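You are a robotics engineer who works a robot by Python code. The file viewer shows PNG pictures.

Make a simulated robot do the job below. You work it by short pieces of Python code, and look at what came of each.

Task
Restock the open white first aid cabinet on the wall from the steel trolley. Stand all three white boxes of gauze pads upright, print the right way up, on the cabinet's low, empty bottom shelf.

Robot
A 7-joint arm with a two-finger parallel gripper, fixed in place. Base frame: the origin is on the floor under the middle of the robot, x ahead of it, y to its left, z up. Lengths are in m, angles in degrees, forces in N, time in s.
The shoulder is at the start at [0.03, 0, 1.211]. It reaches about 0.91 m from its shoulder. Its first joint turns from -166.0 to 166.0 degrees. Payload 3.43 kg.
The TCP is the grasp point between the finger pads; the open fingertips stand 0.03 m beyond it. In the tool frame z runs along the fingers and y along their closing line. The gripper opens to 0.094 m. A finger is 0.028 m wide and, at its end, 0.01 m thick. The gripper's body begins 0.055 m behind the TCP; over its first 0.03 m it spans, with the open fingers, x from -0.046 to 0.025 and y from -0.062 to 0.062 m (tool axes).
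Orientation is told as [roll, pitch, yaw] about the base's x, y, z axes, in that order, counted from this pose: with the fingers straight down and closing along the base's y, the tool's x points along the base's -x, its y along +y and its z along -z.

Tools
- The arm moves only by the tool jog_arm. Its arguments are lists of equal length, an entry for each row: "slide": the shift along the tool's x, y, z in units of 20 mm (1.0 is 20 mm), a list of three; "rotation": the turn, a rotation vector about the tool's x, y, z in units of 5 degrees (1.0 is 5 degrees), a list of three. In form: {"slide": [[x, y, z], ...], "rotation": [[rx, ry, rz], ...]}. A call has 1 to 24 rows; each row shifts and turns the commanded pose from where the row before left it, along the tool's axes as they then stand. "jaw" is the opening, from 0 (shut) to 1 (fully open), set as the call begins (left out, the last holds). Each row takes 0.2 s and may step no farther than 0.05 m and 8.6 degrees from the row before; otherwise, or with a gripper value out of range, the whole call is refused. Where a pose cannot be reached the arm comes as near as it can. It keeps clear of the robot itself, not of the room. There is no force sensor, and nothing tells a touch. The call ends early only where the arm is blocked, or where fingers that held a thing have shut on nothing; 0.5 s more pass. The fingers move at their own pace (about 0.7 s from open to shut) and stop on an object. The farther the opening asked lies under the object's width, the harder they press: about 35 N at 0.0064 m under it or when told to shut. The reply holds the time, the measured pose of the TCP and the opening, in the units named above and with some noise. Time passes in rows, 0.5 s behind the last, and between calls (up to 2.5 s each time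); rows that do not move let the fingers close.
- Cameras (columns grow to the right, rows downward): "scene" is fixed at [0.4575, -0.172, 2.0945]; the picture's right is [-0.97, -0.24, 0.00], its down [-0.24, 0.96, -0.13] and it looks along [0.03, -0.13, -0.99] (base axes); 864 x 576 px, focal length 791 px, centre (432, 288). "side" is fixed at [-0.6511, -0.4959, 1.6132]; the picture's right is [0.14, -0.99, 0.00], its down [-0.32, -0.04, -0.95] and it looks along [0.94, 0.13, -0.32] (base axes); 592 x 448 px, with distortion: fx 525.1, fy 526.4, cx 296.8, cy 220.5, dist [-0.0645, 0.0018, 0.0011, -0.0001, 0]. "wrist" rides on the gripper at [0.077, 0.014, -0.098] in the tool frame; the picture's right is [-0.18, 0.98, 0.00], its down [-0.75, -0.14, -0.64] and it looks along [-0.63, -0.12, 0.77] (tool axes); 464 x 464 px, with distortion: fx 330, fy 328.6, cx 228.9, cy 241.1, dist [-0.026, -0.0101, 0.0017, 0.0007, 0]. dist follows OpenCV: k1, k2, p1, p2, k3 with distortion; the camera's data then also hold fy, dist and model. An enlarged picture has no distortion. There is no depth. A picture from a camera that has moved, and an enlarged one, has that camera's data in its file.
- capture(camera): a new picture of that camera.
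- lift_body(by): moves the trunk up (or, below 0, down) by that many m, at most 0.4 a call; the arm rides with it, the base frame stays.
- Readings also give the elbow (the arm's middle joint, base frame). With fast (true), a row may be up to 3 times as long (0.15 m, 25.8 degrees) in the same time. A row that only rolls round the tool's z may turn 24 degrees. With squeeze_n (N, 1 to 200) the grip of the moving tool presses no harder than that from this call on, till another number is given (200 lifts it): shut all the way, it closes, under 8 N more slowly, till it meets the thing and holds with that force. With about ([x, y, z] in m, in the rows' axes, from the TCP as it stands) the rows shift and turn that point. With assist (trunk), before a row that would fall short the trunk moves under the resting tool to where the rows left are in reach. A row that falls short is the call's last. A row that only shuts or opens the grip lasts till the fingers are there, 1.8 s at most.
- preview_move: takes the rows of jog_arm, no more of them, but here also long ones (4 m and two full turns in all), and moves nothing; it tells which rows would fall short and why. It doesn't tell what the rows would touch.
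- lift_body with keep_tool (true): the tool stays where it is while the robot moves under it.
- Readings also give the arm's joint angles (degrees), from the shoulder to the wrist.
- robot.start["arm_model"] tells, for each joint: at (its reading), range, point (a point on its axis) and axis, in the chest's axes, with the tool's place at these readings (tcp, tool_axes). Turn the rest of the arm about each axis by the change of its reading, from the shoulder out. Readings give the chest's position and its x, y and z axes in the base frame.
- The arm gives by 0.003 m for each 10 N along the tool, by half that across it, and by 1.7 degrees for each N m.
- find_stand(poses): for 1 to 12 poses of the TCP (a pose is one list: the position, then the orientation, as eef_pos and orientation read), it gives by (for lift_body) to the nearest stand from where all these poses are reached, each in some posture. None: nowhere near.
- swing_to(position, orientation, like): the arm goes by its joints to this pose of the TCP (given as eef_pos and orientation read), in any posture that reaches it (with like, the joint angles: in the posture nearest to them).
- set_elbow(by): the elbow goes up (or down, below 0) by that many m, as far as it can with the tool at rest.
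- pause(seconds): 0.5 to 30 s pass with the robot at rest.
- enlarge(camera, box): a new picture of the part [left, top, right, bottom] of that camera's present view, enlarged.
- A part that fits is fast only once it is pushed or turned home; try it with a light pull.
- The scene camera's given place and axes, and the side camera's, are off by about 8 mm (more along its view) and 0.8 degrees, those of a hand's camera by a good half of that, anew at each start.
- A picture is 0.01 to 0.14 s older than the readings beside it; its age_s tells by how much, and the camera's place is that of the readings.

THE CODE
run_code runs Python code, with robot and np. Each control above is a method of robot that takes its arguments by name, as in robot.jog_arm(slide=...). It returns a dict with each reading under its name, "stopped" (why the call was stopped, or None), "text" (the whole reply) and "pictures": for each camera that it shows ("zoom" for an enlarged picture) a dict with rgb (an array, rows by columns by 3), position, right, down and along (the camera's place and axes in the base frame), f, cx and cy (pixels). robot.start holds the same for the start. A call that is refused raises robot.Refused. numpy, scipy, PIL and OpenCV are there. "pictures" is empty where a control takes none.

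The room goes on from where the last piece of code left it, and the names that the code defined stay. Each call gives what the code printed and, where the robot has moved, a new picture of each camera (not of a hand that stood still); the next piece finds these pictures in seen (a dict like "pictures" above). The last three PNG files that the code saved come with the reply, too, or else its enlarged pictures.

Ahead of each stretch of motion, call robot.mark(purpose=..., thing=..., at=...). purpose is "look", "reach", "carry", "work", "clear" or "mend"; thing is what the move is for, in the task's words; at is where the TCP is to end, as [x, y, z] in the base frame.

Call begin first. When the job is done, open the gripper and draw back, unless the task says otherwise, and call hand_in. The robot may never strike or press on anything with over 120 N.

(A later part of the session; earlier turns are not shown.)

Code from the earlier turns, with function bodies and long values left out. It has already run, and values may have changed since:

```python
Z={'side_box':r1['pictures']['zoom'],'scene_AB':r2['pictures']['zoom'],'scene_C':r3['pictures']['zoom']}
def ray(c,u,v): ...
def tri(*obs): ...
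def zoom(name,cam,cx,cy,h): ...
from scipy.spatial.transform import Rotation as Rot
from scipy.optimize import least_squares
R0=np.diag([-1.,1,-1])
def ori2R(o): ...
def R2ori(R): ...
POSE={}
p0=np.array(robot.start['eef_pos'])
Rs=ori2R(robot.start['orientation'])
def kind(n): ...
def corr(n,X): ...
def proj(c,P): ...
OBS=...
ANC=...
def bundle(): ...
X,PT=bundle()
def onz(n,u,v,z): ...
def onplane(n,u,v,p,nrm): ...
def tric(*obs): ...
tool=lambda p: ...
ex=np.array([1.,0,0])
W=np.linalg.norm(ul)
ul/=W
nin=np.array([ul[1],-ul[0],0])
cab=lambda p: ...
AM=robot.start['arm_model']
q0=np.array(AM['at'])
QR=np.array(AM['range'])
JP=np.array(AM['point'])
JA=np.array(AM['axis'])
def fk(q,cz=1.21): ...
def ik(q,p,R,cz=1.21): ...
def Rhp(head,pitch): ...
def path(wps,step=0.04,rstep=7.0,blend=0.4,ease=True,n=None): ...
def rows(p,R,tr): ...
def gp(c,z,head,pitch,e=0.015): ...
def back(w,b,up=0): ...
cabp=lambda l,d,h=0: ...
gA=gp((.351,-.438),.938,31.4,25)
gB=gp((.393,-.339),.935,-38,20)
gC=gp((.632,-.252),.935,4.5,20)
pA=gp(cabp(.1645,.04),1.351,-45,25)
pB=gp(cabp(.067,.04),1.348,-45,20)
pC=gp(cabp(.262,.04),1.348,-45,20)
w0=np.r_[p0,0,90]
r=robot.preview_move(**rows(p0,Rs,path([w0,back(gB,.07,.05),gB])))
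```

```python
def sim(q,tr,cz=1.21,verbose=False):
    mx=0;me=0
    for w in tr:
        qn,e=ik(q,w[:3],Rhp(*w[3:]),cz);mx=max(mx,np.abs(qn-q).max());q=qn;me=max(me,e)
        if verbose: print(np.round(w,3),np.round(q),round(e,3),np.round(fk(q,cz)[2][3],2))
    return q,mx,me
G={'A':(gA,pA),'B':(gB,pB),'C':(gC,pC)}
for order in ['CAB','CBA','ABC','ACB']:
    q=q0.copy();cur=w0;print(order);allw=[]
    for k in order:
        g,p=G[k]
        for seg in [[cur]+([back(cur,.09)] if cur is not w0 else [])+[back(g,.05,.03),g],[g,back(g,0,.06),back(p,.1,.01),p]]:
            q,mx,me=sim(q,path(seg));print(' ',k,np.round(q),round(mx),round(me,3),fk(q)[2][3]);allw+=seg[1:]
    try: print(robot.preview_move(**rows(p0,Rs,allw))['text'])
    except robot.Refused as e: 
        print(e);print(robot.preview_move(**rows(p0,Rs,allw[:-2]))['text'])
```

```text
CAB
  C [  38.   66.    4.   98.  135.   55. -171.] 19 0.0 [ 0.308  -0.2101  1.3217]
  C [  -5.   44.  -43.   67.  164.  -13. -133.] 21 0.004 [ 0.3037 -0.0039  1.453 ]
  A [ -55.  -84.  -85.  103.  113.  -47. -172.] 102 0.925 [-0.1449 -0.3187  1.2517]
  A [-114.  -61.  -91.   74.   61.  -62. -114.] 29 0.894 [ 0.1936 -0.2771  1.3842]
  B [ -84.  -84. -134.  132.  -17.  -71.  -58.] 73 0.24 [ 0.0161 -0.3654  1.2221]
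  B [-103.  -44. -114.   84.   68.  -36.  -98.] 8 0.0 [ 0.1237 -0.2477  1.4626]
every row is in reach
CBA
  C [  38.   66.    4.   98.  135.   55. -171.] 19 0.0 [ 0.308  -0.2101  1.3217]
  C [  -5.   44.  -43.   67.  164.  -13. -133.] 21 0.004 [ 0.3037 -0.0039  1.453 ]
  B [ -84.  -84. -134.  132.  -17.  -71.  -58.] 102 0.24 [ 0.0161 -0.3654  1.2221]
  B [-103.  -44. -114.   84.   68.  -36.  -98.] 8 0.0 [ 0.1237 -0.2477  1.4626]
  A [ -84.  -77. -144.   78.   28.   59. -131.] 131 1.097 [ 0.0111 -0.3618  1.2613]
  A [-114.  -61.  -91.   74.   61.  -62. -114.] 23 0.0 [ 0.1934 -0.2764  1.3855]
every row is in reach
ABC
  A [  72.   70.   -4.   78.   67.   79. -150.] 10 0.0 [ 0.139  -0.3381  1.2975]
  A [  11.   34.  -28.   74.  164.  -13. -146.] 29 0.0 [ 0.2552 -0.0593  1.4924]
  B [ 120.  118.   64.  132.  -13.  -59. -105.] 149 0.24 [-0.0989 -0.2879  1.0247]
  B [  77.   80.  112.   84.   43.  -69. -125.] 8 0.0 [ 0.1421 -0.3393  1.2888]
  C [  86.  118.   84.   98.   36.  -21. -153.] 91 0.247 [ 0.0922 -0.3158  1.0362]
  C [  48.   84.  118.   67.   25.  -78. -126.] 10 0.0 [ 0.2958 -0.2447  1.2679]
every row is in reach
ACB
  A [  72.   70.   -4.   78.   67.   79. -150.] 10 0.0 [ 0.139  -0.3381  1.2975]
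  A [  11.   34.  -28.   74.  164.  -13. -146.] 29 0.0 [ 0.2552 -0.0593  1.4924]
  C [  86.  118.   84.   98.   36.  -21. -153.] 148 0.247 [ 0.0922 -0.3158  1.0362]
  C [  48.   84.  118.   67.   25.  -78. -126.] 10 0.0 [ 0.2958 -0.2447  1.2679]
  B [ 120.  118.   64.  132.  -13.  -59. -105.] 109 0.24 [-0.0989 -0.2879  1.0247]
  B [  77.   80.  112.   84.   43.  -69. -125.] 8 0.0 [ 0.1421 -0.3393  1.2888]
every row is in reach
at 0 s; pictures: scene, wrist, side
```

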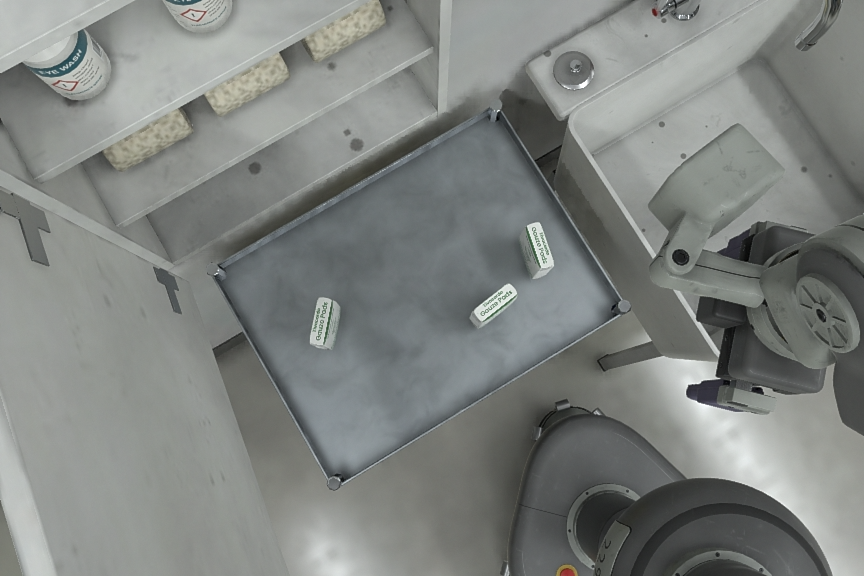

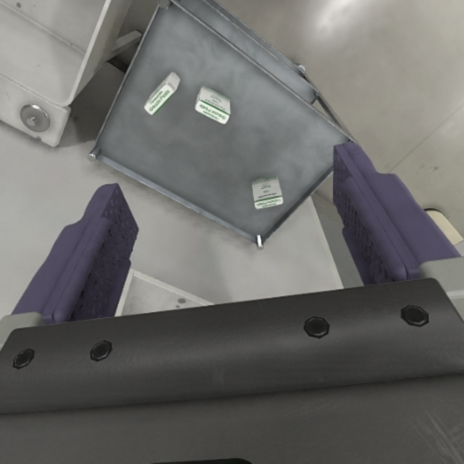

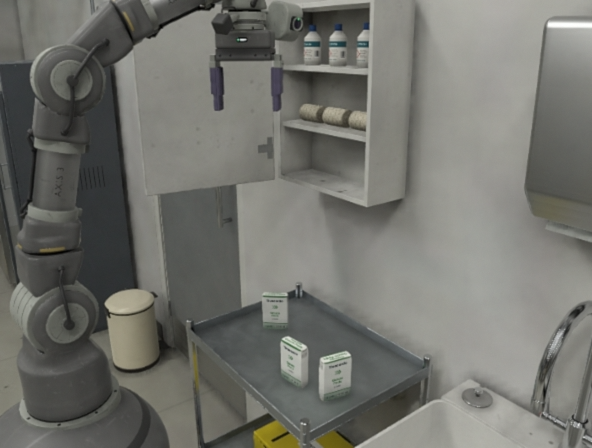

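```python
for cz in [1.21,1.40]:
  for order in ['BAC','BCA','CBA']:
    g=G[order[0]][0];cur=back(g,.06,.045)
    q,e=ik([40,60,0,110,0,-60,0],cur[:3],Rhp(*cur[3:]),cz);print(cz,order,np.round(q),e)
    if cz==1.21 and order!='BCA':
        for s in np.linspace(0,1,9):
            pp,RR,_,_=fk(q0+(q-q0)*s);print('    swing',pp,cab(pp))
    first=True
    for k in order:
        g,p=G[k]
        for seg in [[cur,g] if first else [cur,back(cur,.09),back(g,.05,.03),g],[g,back(g,0,.06),back(p,.1,.01),p]]:
            q,mx,me=sim(q,path(seg),cz);print(' ',k,np.round(q),round(mx),round(me,3),fk(q,cz)[2][3])
        cur=p;first=False
```

```text
1.21 BAC [ 44.  56.  -4. 146.  -9. -92.  -0.] 3.628542362186377e-09
    swing [ 0.2604 -0.2797  1.5328] [-0.0393 -0.3306  0.2667]
    swing [ 0.3289 -0.3617  1.4333] [-0.049  -0.2241  0.1673]
    swing [ 0.3772 -0.4214  1.3278] [-0.0571 -0.1479  0.0617]
    swing [ 0.4062 -0.4551  1.2243] [-0.0605 -0.1035 -0.0417]
    swing [ 0.4178 -0.4617  1.1309] [-0.0569 -0.0906 -0.1352]
    swing [ 0.4142 -0.4429  1.0549] [-0.0462 -0.1065 -0.2112]
    swing [ 0.3975 -0.4034  1.0027] [-0.0301 -0.1462 -0.2634]
    swing [ 0.37   -0.3505  0.9788] [-0.012  -0.203  -0.2872]
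    swing [ 0.3346 -0.2934  0.9851] [ 0.0034 -0.2684 -0.2809]
  B [ 44.  63.  -3. 132.  -7. -85.   1.] 4 0.0 [ 0.2748 -0.2364  1.3444]
  B [ 24.  29. -19.  84.  34.  -2. -24.] 9 0.0 [ 0.2138 -0.0966  1.5115]
  A [  94.   76.   32.   78. -147.  -61.   46.] 28 0.0 [ 0.023  -0.3611  1.269 ]
  A [  64.   74.  106.   74. -132.   73.   58.] 50 0.0 [ 0.2125 -0.2963  1.323 ]
  C [  84.  111.   78.   98. -157.   17.   48.] 9 0.0 [ 0.1    -0.3321  1.0735]
  C [  51.   77.  106.   67. -145.   74.   61.] 9 0.0 [ 0.28   -0.2498  1.3048]
1.21 BCA [ 44.  56.  -4. 146.  -9. -92.  -0.] 3.628542362186377e-09
  B [ 44.  63.  -3. 132.  -7. -85.   1.] 4 0.0 [ 0.2748 -0.2364  1.3444]
  B [ 24.  29. -19.  84.  34.  -2. -24.] 9 0.0 [ 0.2138 -0.0966  1.5115]
  C [ 51.  69.  22.  97. -48. -45.  -3.] 15 0.0 [ 0.2622 -0.266   1.306 ]
  C [  12.   38.  -11.   67.  114.  -22. -100.] 26 0.0 [ 0.2783 -0.0591  1.4723]
  A [  82.   71.   13.   78. -127.  -70.   36.] 35 0.0 [ 0.085  -0.3519  1.2936]
  A [ -2.  40. -51.  74.  40.  15. -10.] 33 0.0 [ 0.2844 -0.0211  1.4723]
1.21 CBA [ 40.  57.   2. 111. -48. -61.   8.] 7.20302552650003e-09
    swing [ 0.2604 -0.2797  1.5328] [-0.0393 -0.3306  0.2667]
    swing [ 0.3204 -0.3623  1.4589] [-0.0554 -0.2298  0.1928]
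    swing [ 0.3734 -0.4294  1.3829] [-0.0654 -0.1449  0.1168]
    swing [ 0.4245 -0.4741  1.3054] [-0.061  -0.0771  0.0393]
    swing [ 0.4748 -0.49    1.2262] [-0.0367 -0.0303 -0.0399]
    swing [ 0.5203 -0.4728  1.1471] [ 0.0076 -0.0103 -0.1189]
    swing [ 0.5536 -0.4226  1.0743] [ 0.0667 -0.0221 -0.1918]
    swing [ 0.5676 -0.3464  1.0171] [ 0.1305 -0.0661 -0.2489]
    swing [ 0.5581 -0.2578  0.9851] [ 0.1865 -0.1353 -0.2809]
  C [ 37.  66.   3.  97. -45. -56.  10.] 4 0.0 [ 0.3107 -0.2063  1.3219]
  C [-16.  62. -83.  67.  74.  26. -13.] 38 0.0 [0.3519 0.0538 1.3757]
  B [  39.   63.   -7.  133.  164.   86. -172.] 75 0.257 [ 0.2923 -0.2173  1.3438]
  B [  20.   30.  -26.   84.  126.    2. -113.] 22 0.166 [ 0.2232 -0.086   1.5088]
  A [  50.   79.  -40.   78.   96.  103. -154.] 13 0.0 [ 0.2438 -0.2939  1.252 ]
  A [  21.   32.  -10.   74.  133.  -16. -123.] 17 0.0 [ 0.2379 -0.0873  1.4983]
1.4 BAC [  44.   90.   -4.  120.   -7. -100.    0.] 2.949301663121985e-08
  B [ 43.  94.  -3. 105.  -6. -89.   1.] 5 0.0 [ 0.2921 -0.2482  1.3405]
  B [ 36.  42.  -2.  95.  15. -28.  -9.] 8 0.0 [ 0.2509 -0.1606  1.6436]
  A [  71.  101.   -8.   46. -108.  -80.   31.] 15 0.0 [ 0.1392 -0.3323  1.2929]
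  A [ 21.  44. -10.  87.  43. -18. -28.] 19 0.0 [ 0.2905 -0.1055  1.6344]
  C [ 38.  96.   5.  70. -47. -56.   7.] 11 0.0 [ 0.3155 -0.2162  1.3255]
  C [ 18.  50.  -0.  79.  59. -30. -45.] 13 0.0 [ 0.3186 -0.0929  1.605 ]
1.4 BCA [  44.   90.   -4.  120.   -7. -100.    0.] 2.949301663121985e-08
  B [ 43.  94.  -3. 105.  -6. -89.   1.] 5 0.0 [ 0.2921 -0.2482  1.3405]
  B [ 36.  42.  -2.  95.  15. -28.  -9.] 8 0.0 [ 0.2509 -0.1606  1.6436]
  C [ 37.  96.   4.  70. -46. -57.   8.] 8 0.0 [ 0.3185 -0.2123  1.3258]
  C [ 16.  50.  -3.  79.  59. -29. -44.] 13 0.0 [ 0.3204 -0.0875  1.6048]
  A [  70.  101.  -10.   46. -105.  -82.   30.] 16 0.0 [ 0.144  -0.3304  1.292 ]
  A [ 19.  45. -13.  87.  41. -17. -24.] 19 0.0 [ 0.2946 -0.0978  1.6331]
1.4 CBA [ 38.  86.  -2.  89. -44. -67.   5.] 2.9035310377404087e-07
  C [ 34.  96.   0.  70. -43. -59.  10.] 6 0.0 [ 0.3259 -0.2021  1.3263]
  C [ 13.  50.  -8.  79.  59. -26. -40.] 13 0.0 [ 0.3251 -0.0732  1.6037]
  B [ 33.  95. -11. 105.   2. -89.  12.] 9 0.0 [ 0.3287 -0.2004  1.3334]
  B [ 26.  44. -16.  95.   7. -26.   7.] 8 0.0 [ 0.2749 -0.1293  1.6393]
  A [ 65. 103. -20.  46. -94. -87.  29.] 15 0.0 [ 0.1632 -0.3211  1.2863]
  A [ 11.  47. -25.  87.  29. -13.  -5.] 17 0.0 [ 0.3092 -0.0708  1.6258]
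at 0 s; pictures: none, as the robot has not moved
```

```python
gB=gp((.393,-.339),.935,-38,22)
preB=back(gB,.03,.05)
tr=path([w0,[.35,-.36,1.27,-48,58],[.37,-.335,1.09,-43,32],preB],step=.045,blend=.5)
q,mx,me=sim(q0,tr,verbose=True);print(len(tr),mx)
print(robot.preview_move(**rows(p0,Rs,list(tr)+[gB]))['text'])
```

```text
[ 0.264 -0.284  1.523 -1.894 88.738] [ 39.   5. -13.  64.   2. 111. -50.] 0.0 [ 0.08 -0.05  1.57]
[ 0.271 -0.29   1.502 -5.681 86.213] [ 39.   3. -14.  70.   4. 105. -46.] 0.0 [ 0.07 -0.04  1.57]
[  0.282  -0.3     1.471 -11.361  82.426] [ 39.   2. -14.  77.   5.  95. -41.] 0.0 [ 0.06 -0.04  1.57]
[  0.292  -0.309   1.44  -17.042  78.639] [ 39.   1. -14.  84.   7.  86. -36.] 0.0 [ 0.05 -0.03  1.57]
[  0.303  -0.318   1.409 -22.723  74.852] [ 39.  -0. -14.  91.   8.  76. -31.] 0.0 [ 0.05 -0.03  1.57]
[  0.314  -0.328   1.377 -28.403  71.065] [ 39.  -1. -14.  97.   8.  66. -26.] 0.0 [ 0.05 -0.03  1.57]
[  0.324  -0.337   1.346 -34.063  67.247] [ 39.  -0. -13. 103.   8.  55. -21.] 0.0 [ 0.05 -0.03  1.57]
[  0.335  -0.345   1.311 -39.288  62.869] [ 38.   0. -13. 110.   8.  43. -16.] 0.0 [ 0.06 -0.03  1.57]
[  0.345  -0.35    1.27  -43.426  57.53 ] [ 37.   2. -12. 117.   8.  29. -12.] 0.0 [ 0.06 -0.04  1.57]
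[  0.353  -0.351   1.227 -45.566  51.676] [ 37.   5. -11. 124.  11.  13. -13.] 0.0 [ 0.08 -0.05  1.57]
[  0.36   -0.348   1.184 -45.58   45.554] [ 60.   9.  14. 132.  13.  -5. -15.] 0.0 [ 0.08 -0.08  1.56]
[  0.364  -0.342   1.141 -44.407  39.315] [ 70.  17.  27. 137.  11. -24. -16.] 0.0 [ 0.09 -0.12  1.55]
[  0.367  -0.335   1.097 -43.     33.468] [ 70.  27.  27. 141.   6. -42. -16.] 0.0 [ 0.11 -0.18  1.52]
[  0.366  -0.327   1.054 -41.185  28.461] [ 70.  38.  25. 143.   0. -59. -18.] 0.0 [ 0.13 -0.23  1.47]
[  0.362  -0.319   1.022 -39.603  25.206] [ 69.  47.  23. 143.  -5. -70. -19.] 0.0 [ 0.15 -0.27  1.43]
[  0.36   -0.314   1.001 -38.534  23.069] [ 69.  53.  22. 142.  -9. -76. -21.] 0.0 [ 0.15 -0.29  1.4 ]
[  0.358  -0.312   0.991 -38.     22.   ] [ 69.  56.  21. 142. -11. -79. -21.] 0.0 [ 0.16 -0.29  1.39]
17 25.25764838362864
every row is in reach
at 0 s; pictures: scene, wrist, side
```

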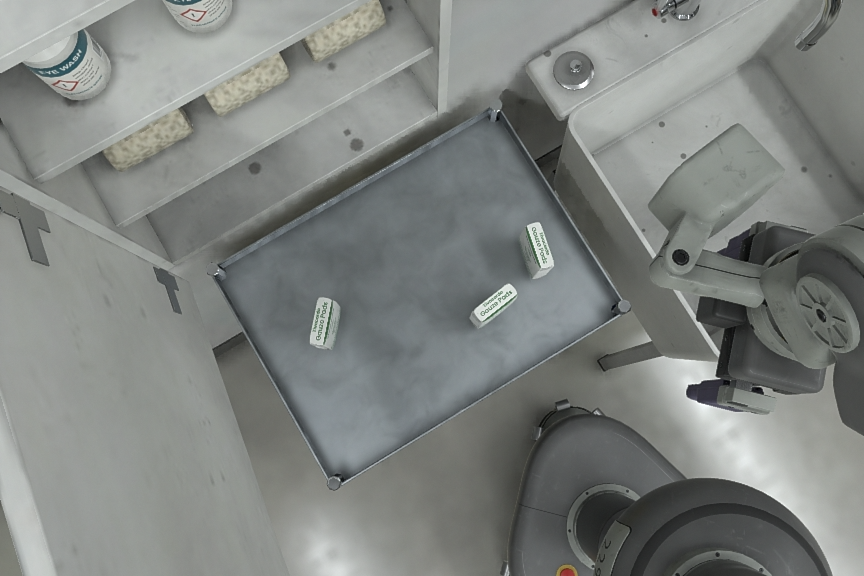

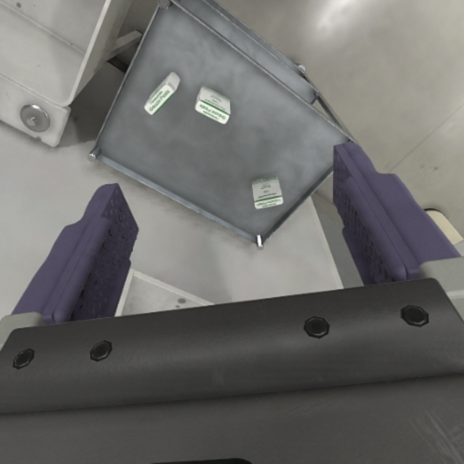

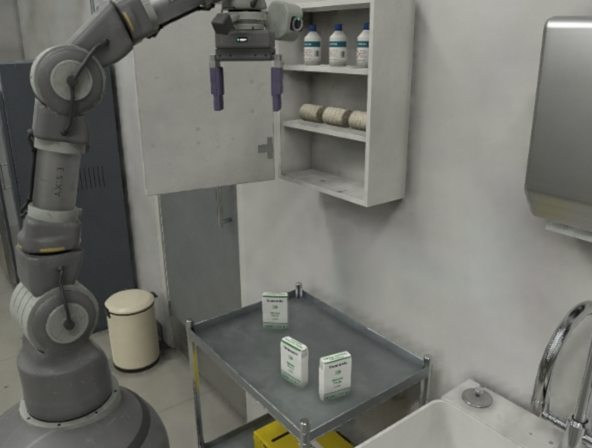

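```python
preB=back(gB,.03,.055)
tr=path([w0,[.35,-.36,1.28,-51,59],[.37,-.34,1.10,-46,33],preB],step=.04,blend=.5)
q,mx,me=sim(q0,tr);print(len(tr),q,mx,me)
CUR=w0.copy();LAST=None
def show(r):
    global LAST
    LAST=r;print(r['text'])
def go(tr,**kw):
    global CUR
    r=robot.jog_arm(**rows(CUR[:3],Rhp(*CUR[3:]),tr),**kw);CUR=np.array(tr[-1],float);show(r)
    print('err',np.array(r['eef_pos'])-CUR[:3],Rot.from_matrix(Rhp(*CUR[3:]).T@ori2R(r['orientation'])).as_rotvec(degrees=True))
    return r
def snap(name,cam,box=None):
    Z[name]=robot.enlarge(camera=cam,box=box)['pictures']['zoom'] if box else robot.capture(camera=cam)['pictures'][cam]
    POSE[name]=(np.array(LAST['eef_pos']),ori2R(LAST['orientation']));return Z[name]
t=robot.preview_move(**rows(p0,Rs,list(tr)+[gB]))['text'];print(t)
if t.startswith('every') and mx<22:
    robot.mark(purpose='reach',thing='first white box of gauze pads',at=gB[:3].tolist())
    r=go(tr)
```

```text
18 [ 40.3697  51.8188  -6.9266 142.3084  -8.2651 -82.4919   3.6685] 16.924723539125065 6.670029085252501e-06
every row is in reach
time_s: 4.1
eef_pos: [0.3573, -0.3103, 0.9962]
orientation: [0.4, -68.1, -38.5]
grip_width: 0.094
joint angles: [41.8, 51.7, -5.4, 142.6, -8.2, -82.8, 2.5]
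elbow: [0.2578, -0.2068, 1.4061]
joints allow a turn about the tool's z of: [280.0, -270.0]
trunk travel left (down, up): [-0.22, 0.37]
chest position: [-0.0002, -0.0013, 1.2107]
chest axes: [[1.0, 0.0, -0.0002], [0.0, 1.0, 0.0002], [0.0002, -0.0002, 1.0]]
err [-0.0011  0.0017  0.0006] [ 0.0638 -0.1007  0.1865]
at 4 s; pictures: scene, wrist, side
```

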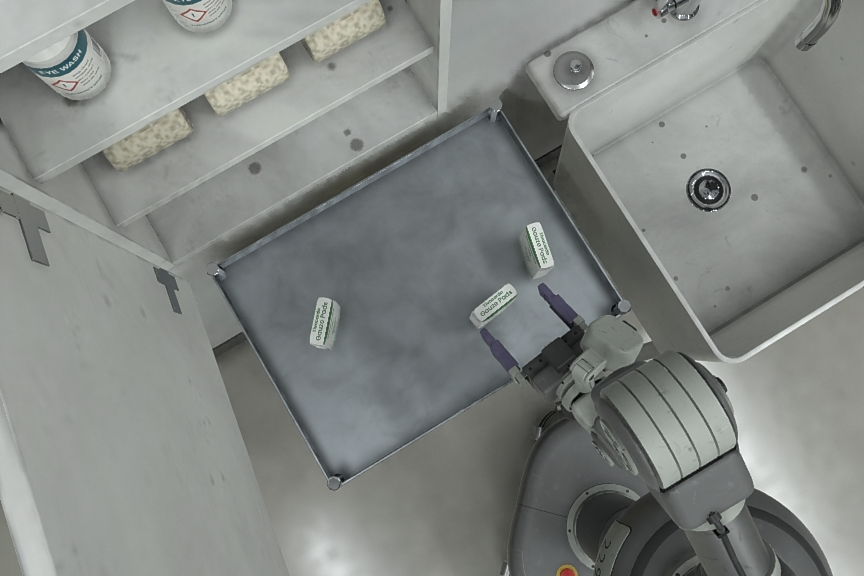

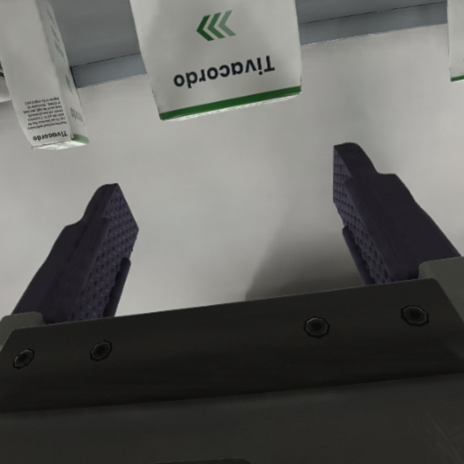

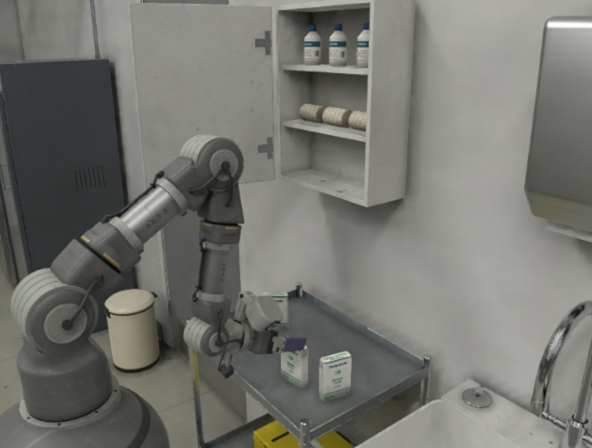

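```python
snap('wr_1','wrist')
snap('scene_g1','scene',[460,270,670,410])
snap('side_g1','side',[200,285,330,385])
snap('wr_B1','wrist',[120,0,320,200])
```

```text
at 4 s; pictures: 032_zoom.png, 033_zoom.png, 034_zoom.png
```

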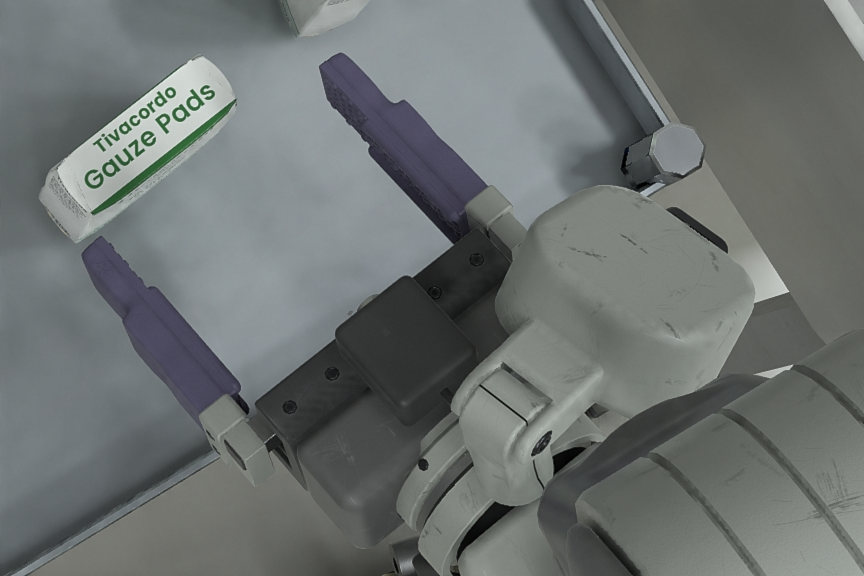

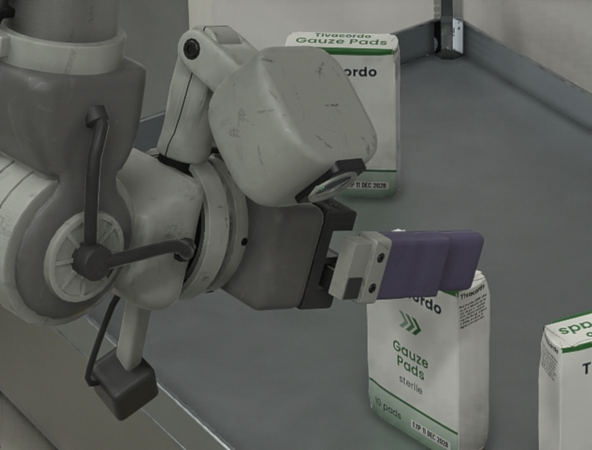

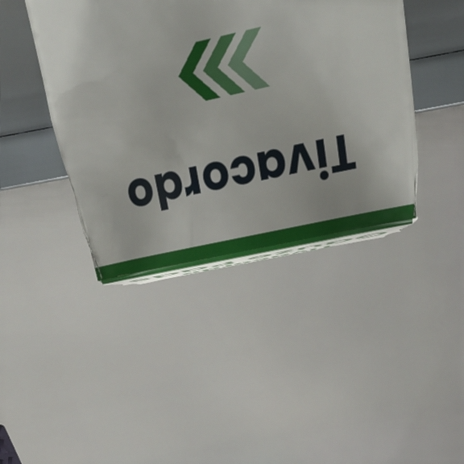

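```python
OBS['Bo']=[('wr_B1',141,192),('side_AB',171,146),('wr_AB',313,224)]
OBS['Bchev']=[('wr_B1',178,76),('side_AB',150,171),('wr_AB',335,230)]
OBS['BL']=[('wr_B1',416,218),('scene_AB',318,481),('side_AB',80,58),('wr_AB',413,291)]
OBS['BR']=[('wr_B1',100,281),('scene_AB',463,368),('side_AB',198,123),('wr_AB',286,225)]
SIG={'wr_B1':4.}
# tool-fixed points: functions of params T=[xs,y1,y2,zs,xt]
scr=lambda sx,sy,k:(lambda T:np.array([sx*T[0],sy*T[k],T[3]]))
fix=lambda v:(lambda T:np.array(v))
TOBS=[('wr_0',23,358,scr(1,-1,2),1.5),('wr_0',101,350,scr(1,-1,1),1.5),('wr_0',316,326.5,scr(1,1,1),1.5),('wr_0',415,315.5,scr(1,1,2),1.5),
('side_grip0',163,161,scr(1,1,2),2),('side_grip0',208,161,scr(1,1,1),2),('side_grip0',320,160,scr(1,-1,1),2),('side_grip0',366,160,scr(1,-1,2),2),
('scene_grip0',490,405,scr(-1,1,2),4),('scene_grip0',505,333,scr(-1,1,1),4),('scene_grip0',550,98,scr(-1,-1,2),4),
('scene_g1',290,407,scr(-1,1,2),2),('scene_g1',332,374,scr(-1,1,1),2),('scene_g1',434,292,scr(-1,-1,1),2),('scene_g1',477,260,scr(-1,-1,2),2),
('side_grip0',160,406,fix([0,.052,.03]),3),('side_grip0',414,409,fix([0,-.052,.03]),3),
('scene_g1',95,241,lambda T:np.array([-T[4],.052,.029]),3),('scene_g1',337,55,lambda T:np.array([-T[4],-.052,.029]),3),
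('side_g1',478,262,fix([0,-.055,.03]),3),
('wr_0',118,184,lambda T:np.array([T[4],-.047,.029]),4),('wr_0',334,146,lambda T:np.array([T[4],.047,.029]),4)]
GR=[['P1','P2','P3','P4'],['AG','As','BG','Bs','CG','Cs'],['botL','botR','s1','s2','s3']]
def bundle(pr=True):
    names=list(OBS);P=np.array([tri(*OBS[n])[0] for n in names]);T0=np.array([.013,.02,.037,-.065,.011])
    def res(x):
        X=x[:18];T=x[18:23];P=dict(zip(names,x[23:].reshape(-1,3)));r=[]
        C={n:corr(n,X) for n in set([o[0] for v in OBS.values() for o in v]+[a[0] for a in TOBS])}
        for n in names:
            for cn,u,v in OBS[n]: r+=list((proj(C[cn],P[n])[0]-[u,v])/SIG.get(cn,1.2))
        for cn,u,v,f,s in TOBS: r+=list((proj(C[cn],POSE[cn][0]+POSE[cn][1]@f(T))[0]-[u,v])/s)
        sg=np.r_[[.006]*3,[np.radians(.5)]*3,[.006]*3,[np.radians(.5)]*3,[.003]*3,[np.radians(.3)]*3]
        r+=list(X/sg)+list((T-T0)/[.01,.01,.01,.01,.002])
        for grp in GR:
            z=np.array([P[g][2] for g in grp]);r+=list((z-z.mean())/0.0007)
        return np.array(r)
    s=least_squares(res,np.r_[np.zeros(18),T0,P.ravel()],loss='soft_l1',x_scale=0.01)
    sd=np.sqrt(np.diag(np.linalg.inv(s.jac.T@s.jac)))
    X=s.x[:18];T=s.x[18:23];P=dict(zip(names,s.x[23:].reshape(-1,3)))
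    for k in range(3): print(X[6*k:6*k+3],np.degrees(X[6*k+3:6*k+6]))
    print(T)
    for i,n in enumerate(names): print(n,P[n],sd[23+3*i:26+3*i],[np.round(proj(corr(cn,X),P[n])[0]-[u,v],1).tolist() for cn,u,v in OBS[n]])
    print([(cn,np.round(proj(corr(cn,X),POSE[cn][0]+POSE[cn][1]@f(T))[0]-[u,v],1).tolist()) for cn,u,v,f,s_ in TOBS])
    return X,P
X,PT=bundle()
for nm,n,pts in [('A','scene_AB',[(500,87),(553,72),(611,243),(558,260)]),('B','scene_AB',[(284,435),(424,325),(463,368),(318,481)]),('C','scene_C',[(388,152),(479,162),(426,447),(336,425)])]:
    q=np.array([onz(n,u,v,PT['BL'][2]) for u,v in pts]);print(nm,q.mean(0))
d=PT['BL']-PT['BR'];print(np.linalg.norm(d),np.degrees(np.arctan2(d[1],d[0])))
p1,R1=POSE['side_g1']
for u,v in [(122,420),(158,392),(97,395)]:
    P=onplane('side_g1',u,v,p1+R1@[0,.005,0],R1[:,1]);print('camcube',P,R1.T@(P-p1))
print('B bottom',tric(('side_AB',82,283),('wr_AB',416,226)),tric(('side_AB',201,350),('wr_AB',297,164)))
print('C bottom',tric(('side_C',203,356),('wr_C',301,33),('scene_C',474,479)))
nB=np.array([d[1],-d[0],0])/np.linalg.norm(d)
print(onplane('side_AB',201,351,PT['BR'],nB),onplane('side_AB',84,286,PT['BR'],nB))
```

```text
[ 0.0011 -0.0005  0.0132] [-0.5618 -0.1465  0.2092]
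[-0.0027 -0.003   0.0036] [0.4293 0.3072 0.0161]
[ 0.0014  0.001  -0.002 ] [-0.412  -0.1069 -0.0564]
[ 0.0233  0.0215  0.0393 -0.064   0.0129]
P1 [ 0.8394 -0.2884  0.8932] [0.0013 0.0015 0.0012] [[0.2, 0.6], [0.4, 0.5], [-0.0, 1.3]]
P2 [ 0.4746 -0.6557  0.893 ] [0.0012 0.0012 0.0013] [[0.0, -0.4], [0.2, 0.3], [-1.2, 3.7]]
P3 [ 0.2062 -0.388   0.8933] [0.0011 0.001  0.0012] [[-0.1, 0.7], [0.1, 0.1], [-0.1, 1.1]]
P4 [ 0.5722 -0.0216  0.8932] [0.0016 0.0015 0.0013] [[0.4, -0.1], [0.1, 0.3]]
AG [ 0.3734 -0.4583  0.9485] [0.0008 0.0008 0.0009] [[0.1, -0.3], [-0.8, 0.3], [-0.4, 0.4]]
As [ 0.3469 -0.4143  0.9481] [0.0008 0.0007 0.001 ] [[0.6, -0.0], [0.2, -0.3], [0.4, 0.4]]
BG [ 0.4176 -0.3163  0.9485] [0.0007 0.0007 0.001 ] [[-0.1, 0.5], [0.2, -0.0], [-0.4, -0.1]]
Bs [ 0.3861 -0.357   0.9488] [0.0007 0.0007 0.001 ] [[-0.3, -0.3], [-0.4, 0.3], [-0.2, -0.2]]
CG [ 0.6432 -0.2225  0.9485] [0.0009 0.0011 0.001 ] [[-0.2, -0.0], [0.4, -0.5], [0.0, -1.1]]
Cs [ 0.6463 -0.2739  0.9485] [0.0008 0.0011 0.001 ] [[-0.1, -0.2], [-1.3, -0.1], [-0.7, -0.2]]
botL [ 0.7681 -0.2491  1.2611] [0.0014 0.0014 0.001 ] [[-0.5, -0.5], [0.1, -0.2]]
botR [ 0.5321 -0.4856  1.2611] [0.0011 0.0009 0.0009] [[-0.3, -0.6], [-0.0, -0.2], [-0.1, -0.7]]
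midLt [ 0.7739 -0.2561  1.4101] [0.0017 0.0014 0.0012] [[0.3, -0.1], [-0.0, 0.1]]
midLb [ 0.7747 -0.2556  1.3993] [0.0016 0.0014 0.0013] [[0.0, -0.0], [-0.0, 0.0]]
s1 [ 0.7117 -0.3732  1.2615] [0.0013 0.0012 0.0009] [[-0.2, 0.3], [-0.0, -0.1]]
s2 [ 0.6092 -0.4267  1.2615] [0.0012 0.001  0.0009] [[0.7, 0.2], [-0.1, 0.2], [0.1, 0.1]]
s3 [ 0.623  -0.4379  1.2615] [0.0012 0.001  0.0009] [[-0.2, 0.4], [-0.1, 0.0], [-0.5, 0.2]]
Bo [ 0.3809 -0.3459  0.9336] [0.0008 0.0008 0.0009] [[-1.6, -0.4], [0.5, -0.2], [0.8, -0.1]]
Bchev [ 0.3905 -0.3375  0.9152] [0.0011 0.0012 0.0011] [[5.0, 1.8], [4.1, 0.3], [1.7, -1.0]]
BL [ 0.4156 -0.3045  0.948 ] [0.0007 0.0007 0.001 ] [[0.5, -2.0], [0.2, -0.2], [-0.0, -0.4], [0.1, -0.1]]
BR [ 0.3748 -0.3569  0.9485] [0.0007 0.0007 0.0009] [[0.3, 0.2], [0.1, -0.5], [-0.4, 0.1], [0.2, 0.0]]
[('wr_0', [-0.2, 0.6]), ('wr_0', [-0.1, 0.5]), ('wr_0', [0.2, 0.0]), ('wr_0', [-0.3, -0.7]), ('side_grip0', [-0.6, 0.1]), ('side_grip0', [0.2, -0.1]), ('side_grip0', [-0.4, 0.3]), ('side_grip0', [0.3, 0.0]), ('scene_grip0', [0.5, -0.8]), ('scene_grip0', [-0.5, 0.9]), ('scene_grip0', [1.4, 1.2]), ('scene_g1', [-0.2, -0.5]), ('scene_g1', [0.4, -1.0]), ('scene_g1', [0.6, 0.6]), ('scene_g1', [-0.3, -0.6]), ('side_grip0', [1.0, -0.9]), ('side_grip0', [1.7, -1.5]), ('scene_g1', [-1.0, 2.6]), ('scene_g1', [-6.2, 4.8]), ('side_g1', [-2.2, 1.7]), ('wr_0', [-0.2, -0.9]), ('wr_0', [-2.4, 0.1])]
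A [ 0.3594 -0.4374  0.948 ]
B [ 0.4036 -0.3369  0.948 ]
C [ 0.646  -0.2473  0.948 ]
0.0664356257814262 52.10578722636851
camcube [ 0.2459 -0.2164  0.9504] [ 0.0968  0.005  -0.118 ]
camcube [ 0.2627 -0.2295  0.9553] [ 0.0843  0.005  -0.1001]
camcube [ 0.2356 -0.2084  0.9705] [ 0.083   0.005  -0.1376]
B bottom (array([ 0.4183, -0.3028,  0.8412]), [0.0001, 0.0001]) (array([ 0.3749, -0.3577,  0.8461]), [0.0, 0.0])
C bottom (array([ 0.6348, -0.2139,  0.8422]), [0.0004, 0.0004, 0.0001])
[ 0.3742 -0.3578  0.8461] [ 0.4159 -0.3042  0.8416]
at 4 s; pictures: none, as the robot has not moved
```

```python
del OBS['Bchev']
gB=gp((.4035,-.3371),.9235,-37.9,22)
CUR[:3]+= [-.0005,.001,0]
robot.mark(purpose='reach',thing='first white box of gauze pads',at=gB[:3].tolist())
r=go(path([CUR,gB],step=.025))
e=Rhp(*gB[3:]).T@(np.array(r['eef_pos'])-gB[:3]);print(e)
if np.abs(e).max()<.003:
    r=go([CUR],jaw=0,squeeze_n=15)
snap('scene_g2','scene',[450,250,630,370]);snap('side_g2','side',[220,310,340,400])
```

```text
time_s: 5.9
eef_pos: [0.3923, -0.3297, 0.9282]
orientation: [0.4, -68.0, -38.5]
grip_width: 0.094
joint angles: [40.9, 63.3, -3.9, 130.2, -5.7, -81.8, 2.4]
elbow: [0.2869, -0.2246, 1.3428]
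joints allow a turn about the tool's z of: [270.0, -270.0]
trunk travel left (down, up): [-0.22, 0.37]
chest position: [-0.0003, -0.0011, 1.2107]
chest axes: [[1.0, 0.0, -0.0002], [0.0, 1.0, 0.0001], [0.0002, -0.0001, 1.0]]
err [-0.0002 -0.0011 -0.0009] [ 0.1563 -0.0008  0.2248]
[ 0.0007 -0.001   0.0008]
time_s: 7.6
eef_pos: [0.3919, -0.3299, 0.9281]
orientation: [0.8, -68.0, -38.9]
grip_width: 0.0744
joint angles: [41.0, 63.3, -3.9, 130.2, -5.8, -81.7, 2.6]
elbow: [0.2847, -0.2271, 1.3415]
joints allow a turn about the tool's z of: [270.0, -270.0]
trunk travel left (down, up): [-0.22, 0.37]
chest position: [-0.0004, -0.0011, 1.2107]
chest axes: [[1.0, 0.0, -0.0001], [0.0, 1.0, 0.0001], [0.0001, -0.0001, 1.0]]
err [-0.0006 -0.0013 -0.001 ] [ 0.1272 -0.0026  0.3746]
at 8 s; pictures: scene, wrist, side, 037_zoom.png, 038_zoom.png
```

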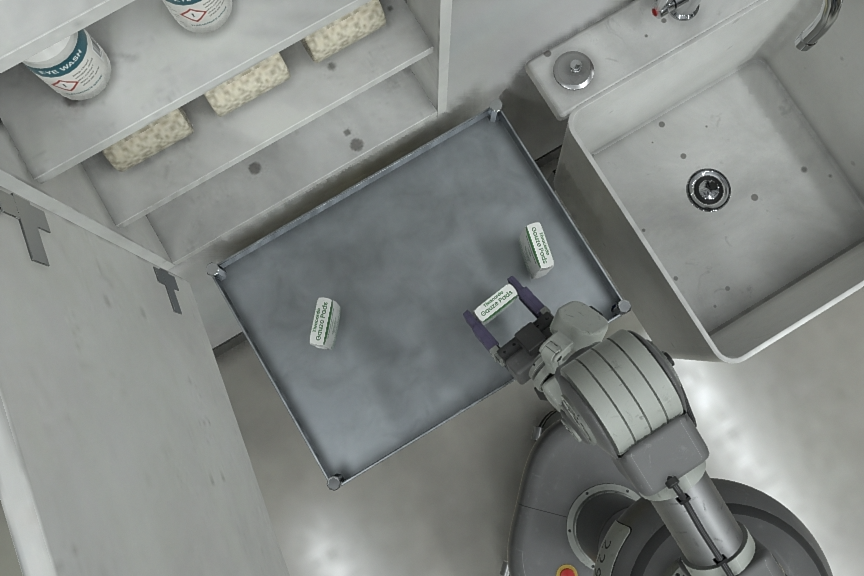

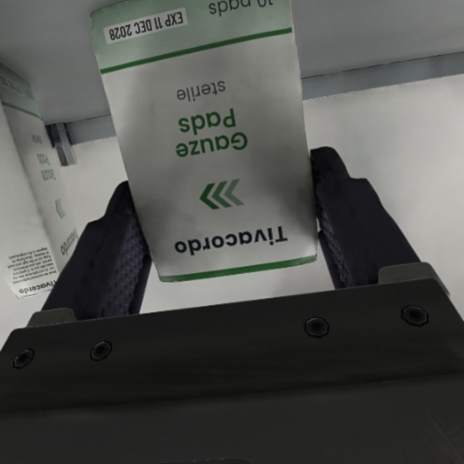

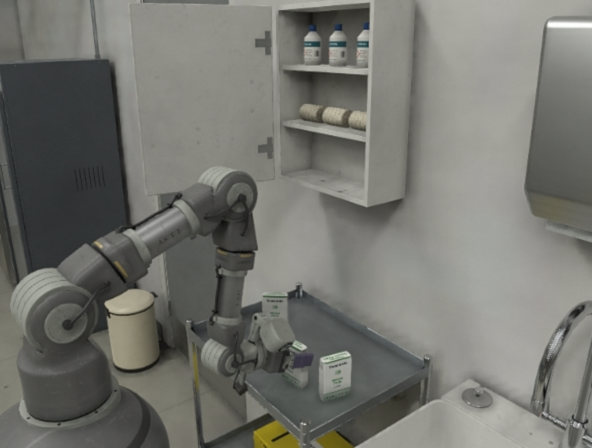

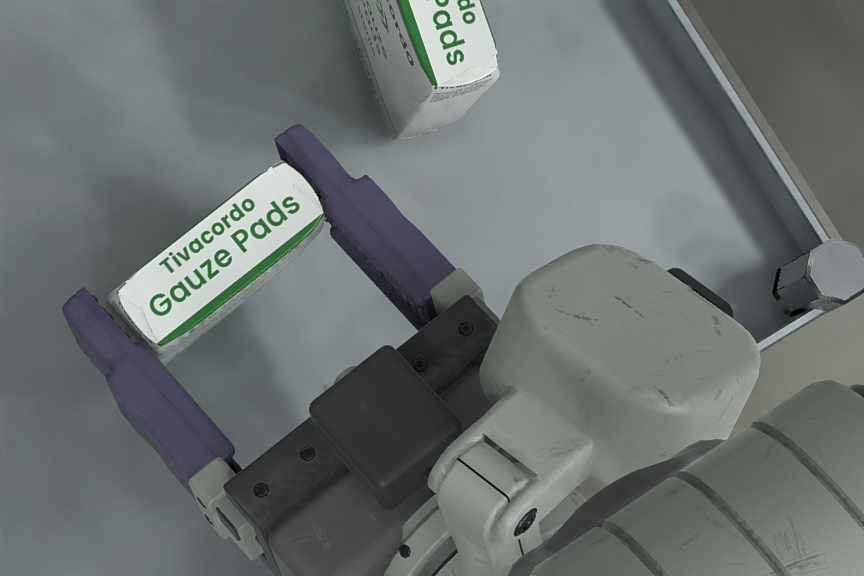

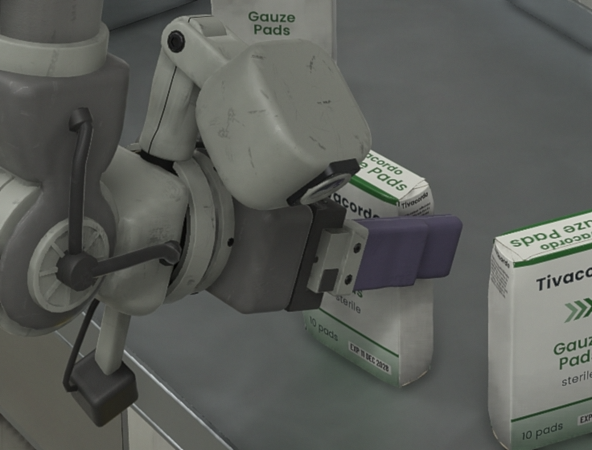

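```python
snap('wr_gB','wrist')
ul=(PT['botL']-PT['botR']);ul[2]=0;W=np.linalg.norm(ul);ul/=W;nin=np.array([ul[1],-ul[0],0]);HC=np.degrees(np.arctan2(nin[1],nin[0]));print(W,HC)
ZS=1.2613;ZT=0.8415
pB=gp(cabp(.067,.042),ZS+.082,HC,22)
preP=back(pB,.085,.010)
robot.mark(purpose='carry',thing='first white box of gauze pads',at=pB[:3].tolist())
r=robot.lift_body(by=0.16);show(r)
CUR[2]+=0.16;print(np.array(r['eef_pos'])-CUR[:3])
tr=path([CUR,back(preP,.05,-.02),preP],step=.04,blend=.8)
print(sim(np.array(r['joint angles']),tr,1.37))
t=robot.preview_move(**rows(CUR[:3],Rhp(*CUR[3:]),list(tr)+[pB]))['text'];print(t)
if t.startswith('every') and r['grip_width']>.07 and np.abs(np.array(r['eef_pos'])-CUR[:3]).max()<.005:
    r=go(tr)
    snap('wr_3','wrist');snap('scene_g3','scene',[330,70,570,250]);snap('side_g3','side',[275,110,405,215])
```

```text
0.33412294286856575 -44.93936888449473
time_s: 10.2
eef_pos: [0.3918, -0.3304, 1.0873]
orientation: [0.5, -68.0, -38.5]
grip_width: 0.0744
joint angles: [41.1, 63.4, -3.7, 130.2, -5.7, -81.8, 2.3]
elbow: [0.2857, -0.2279, 1.5025]
trunk travel left (down, up): [-0.38, 0.21]
chest position: [-0.0004, -0.0013, 1.3696]
chest axes: [[1.0, 0.0, -0.0002], [0.0, 1.0, 0.0001], [0.0002, -0.0001, 1.0]]
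[-0.0007 -0.0018 -0.0018]
(array([ 31.2049,  29.7442,  -4.9576, 110.1329,  16.6998, -28.1867,  -8.9536]), np.float64(6.765907602316908), np.float64(6.986279502395753e-06))
every row is in reach
time_s: 12.9
eef_pos: [0.5373, -0.399, 1.36]
orientation: [-0.2, -67.8, -44.5]
grip_width: 0.0744
joint angles: [30.7, 29.7, -6.0, 110.1, 15.2, -27.7, -7.5]
elbow: [0.2107, -0.1094, 1.6679]
joints allow a turn about the tool's z of: [310.0, -320.0]
trunk travel left (down, up): [-0.38, 0.21]
chest position: [-0.0002, -0.0014, 1.3696]
chest axes: [[1.0, 0.0, -0.0003], [0.0, 1.0, 0.0002], [0.0003, -0.0002, 1.0]]
err [-0.0019 -0.001   0.0011] [-0.2071  0.1997 -0.1656]
at 13 s; pictures: scene, wrist, side, 045_zoom.png, 046_zoom.png
```

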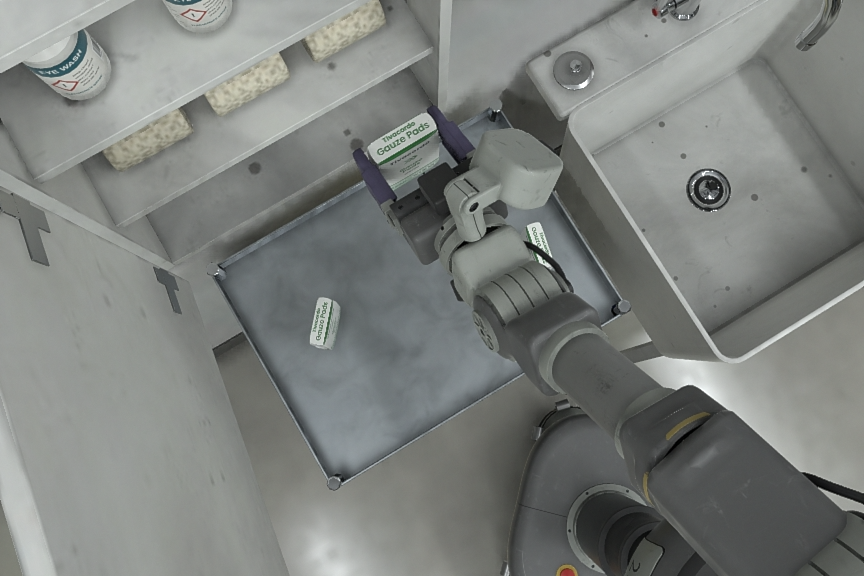

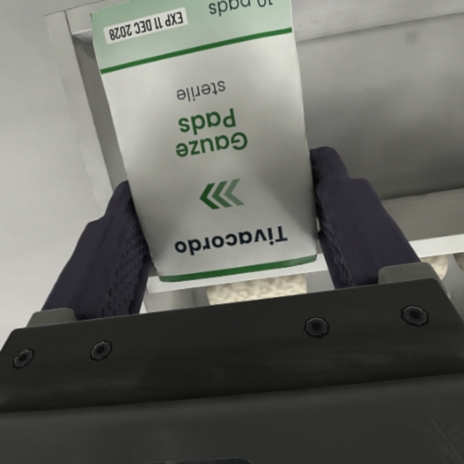

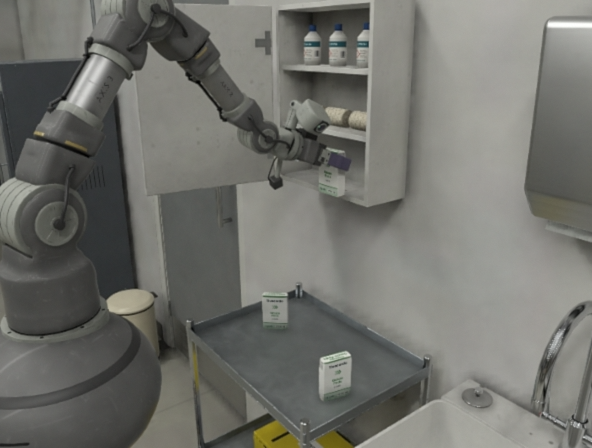

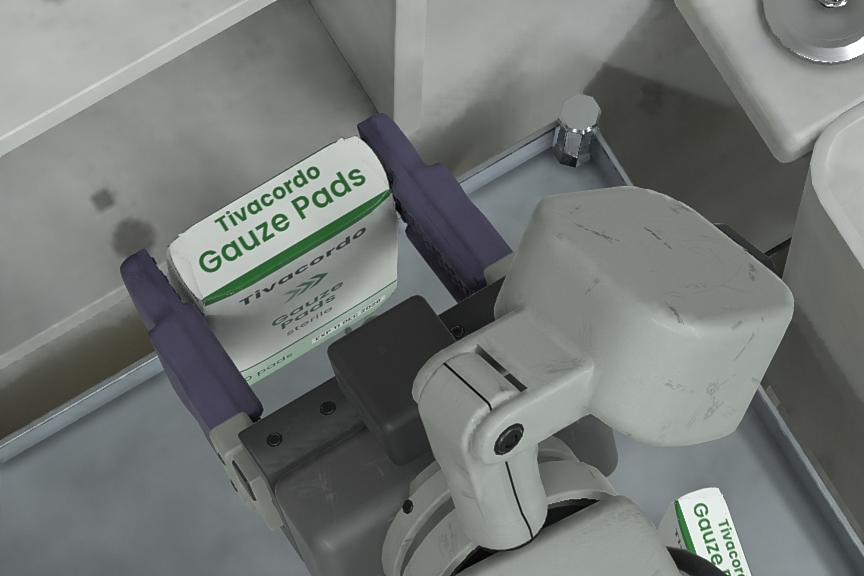

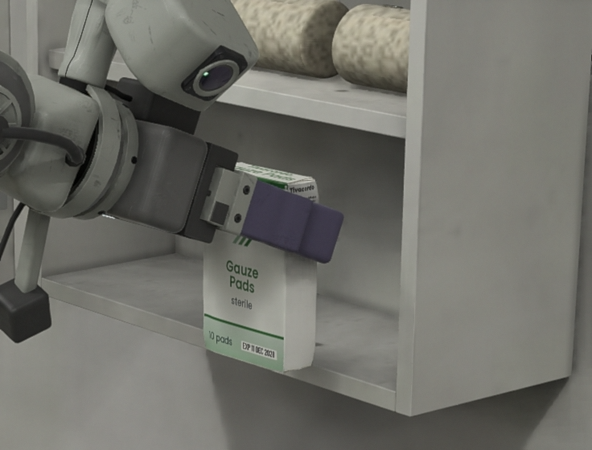

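```python
print(proj(corr('wr_3',X),[PT['botR'],cabp(.14,0,0),cabp(.14,.009,.138),cabp(0,.009,.138)]))
print('stripe R',cab(tric(('scene_g3',391,190),('side_g3',286,185),('wr_3',160,281))[0]),tric(('scene_g3',391,190),('side_g3',286,185),('wr_3',160,281))[1])
print('stripe L',cab(tric(('scene_g3',204,303),('wr_3',317,260))[0]))
pe,e=tric(('scene_g3',349,321),('side_g3',259,352),('wr_3',146,26));print('exp',cab(pe),e)
for u,v in [(283,372),(206,350),(245,362)]: print('bottom',cab(onplane('side_g3',u,v,pe,nin)))
print('housing corner',cab(tric(('scene_g3',640,190),('side_g3',257,55))[0]),tric(('scene_g3',640,190),('side_g3',257,55))[1])
print('protr corner',cab(onz('scene_g3',420,296,1.423)))
for z in [1.45,1.48]: print('hous',cab(onz('scene_g3',545,198,z)),cab(onz('scene_g3',600,188,z)))
p3,R3=POSE['scene_g3']
print(proj(corr('scene_g3',X),[p3+R3@[-.0233,.0393,-.064],p3+R3@[-.0233,.0215,-.064]]))
snap('wr_3z','wrist',[30,0,150,120])
```

```text
[[ 66.9984  30.9465]
 [359.1711 -34.6752]
 [369.9702 245.6662]
 [141.3394 277.5607]]
stripe R [ 0.0332 -0.0527  0.1164] [0.0009, 0.0001, 0.0009]
stripe L [ 0.0986 -0.0543  0.1158]
exp [ 0.0508 -0.0556  0.0226] [0.0012, 0.0014, 0.002]
bottom [ 0.0297 -0.0556  0.0148]
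bottom [ 0.0954 -0.0556  0.0127]
bottom [ 0.0614 -0.0556  0.0133]
housing corner [-0.0101 -0.111   0.1949] [0.0002, 0.0002]
protr corner [ 0.0498 -0.0973  0.1619]
hous [ 0.0114 -0.0981  0.1889] [-0.0028 -0.1033  0.1889]
hous [ 0.0186 -0.1061  0.2189] [ 0.005  -0.1111  0.2189]
[[274.6964 440.879 ]
 [328.3637 409.3436]]
at 13 s; pictures: 048_zoom.png
```

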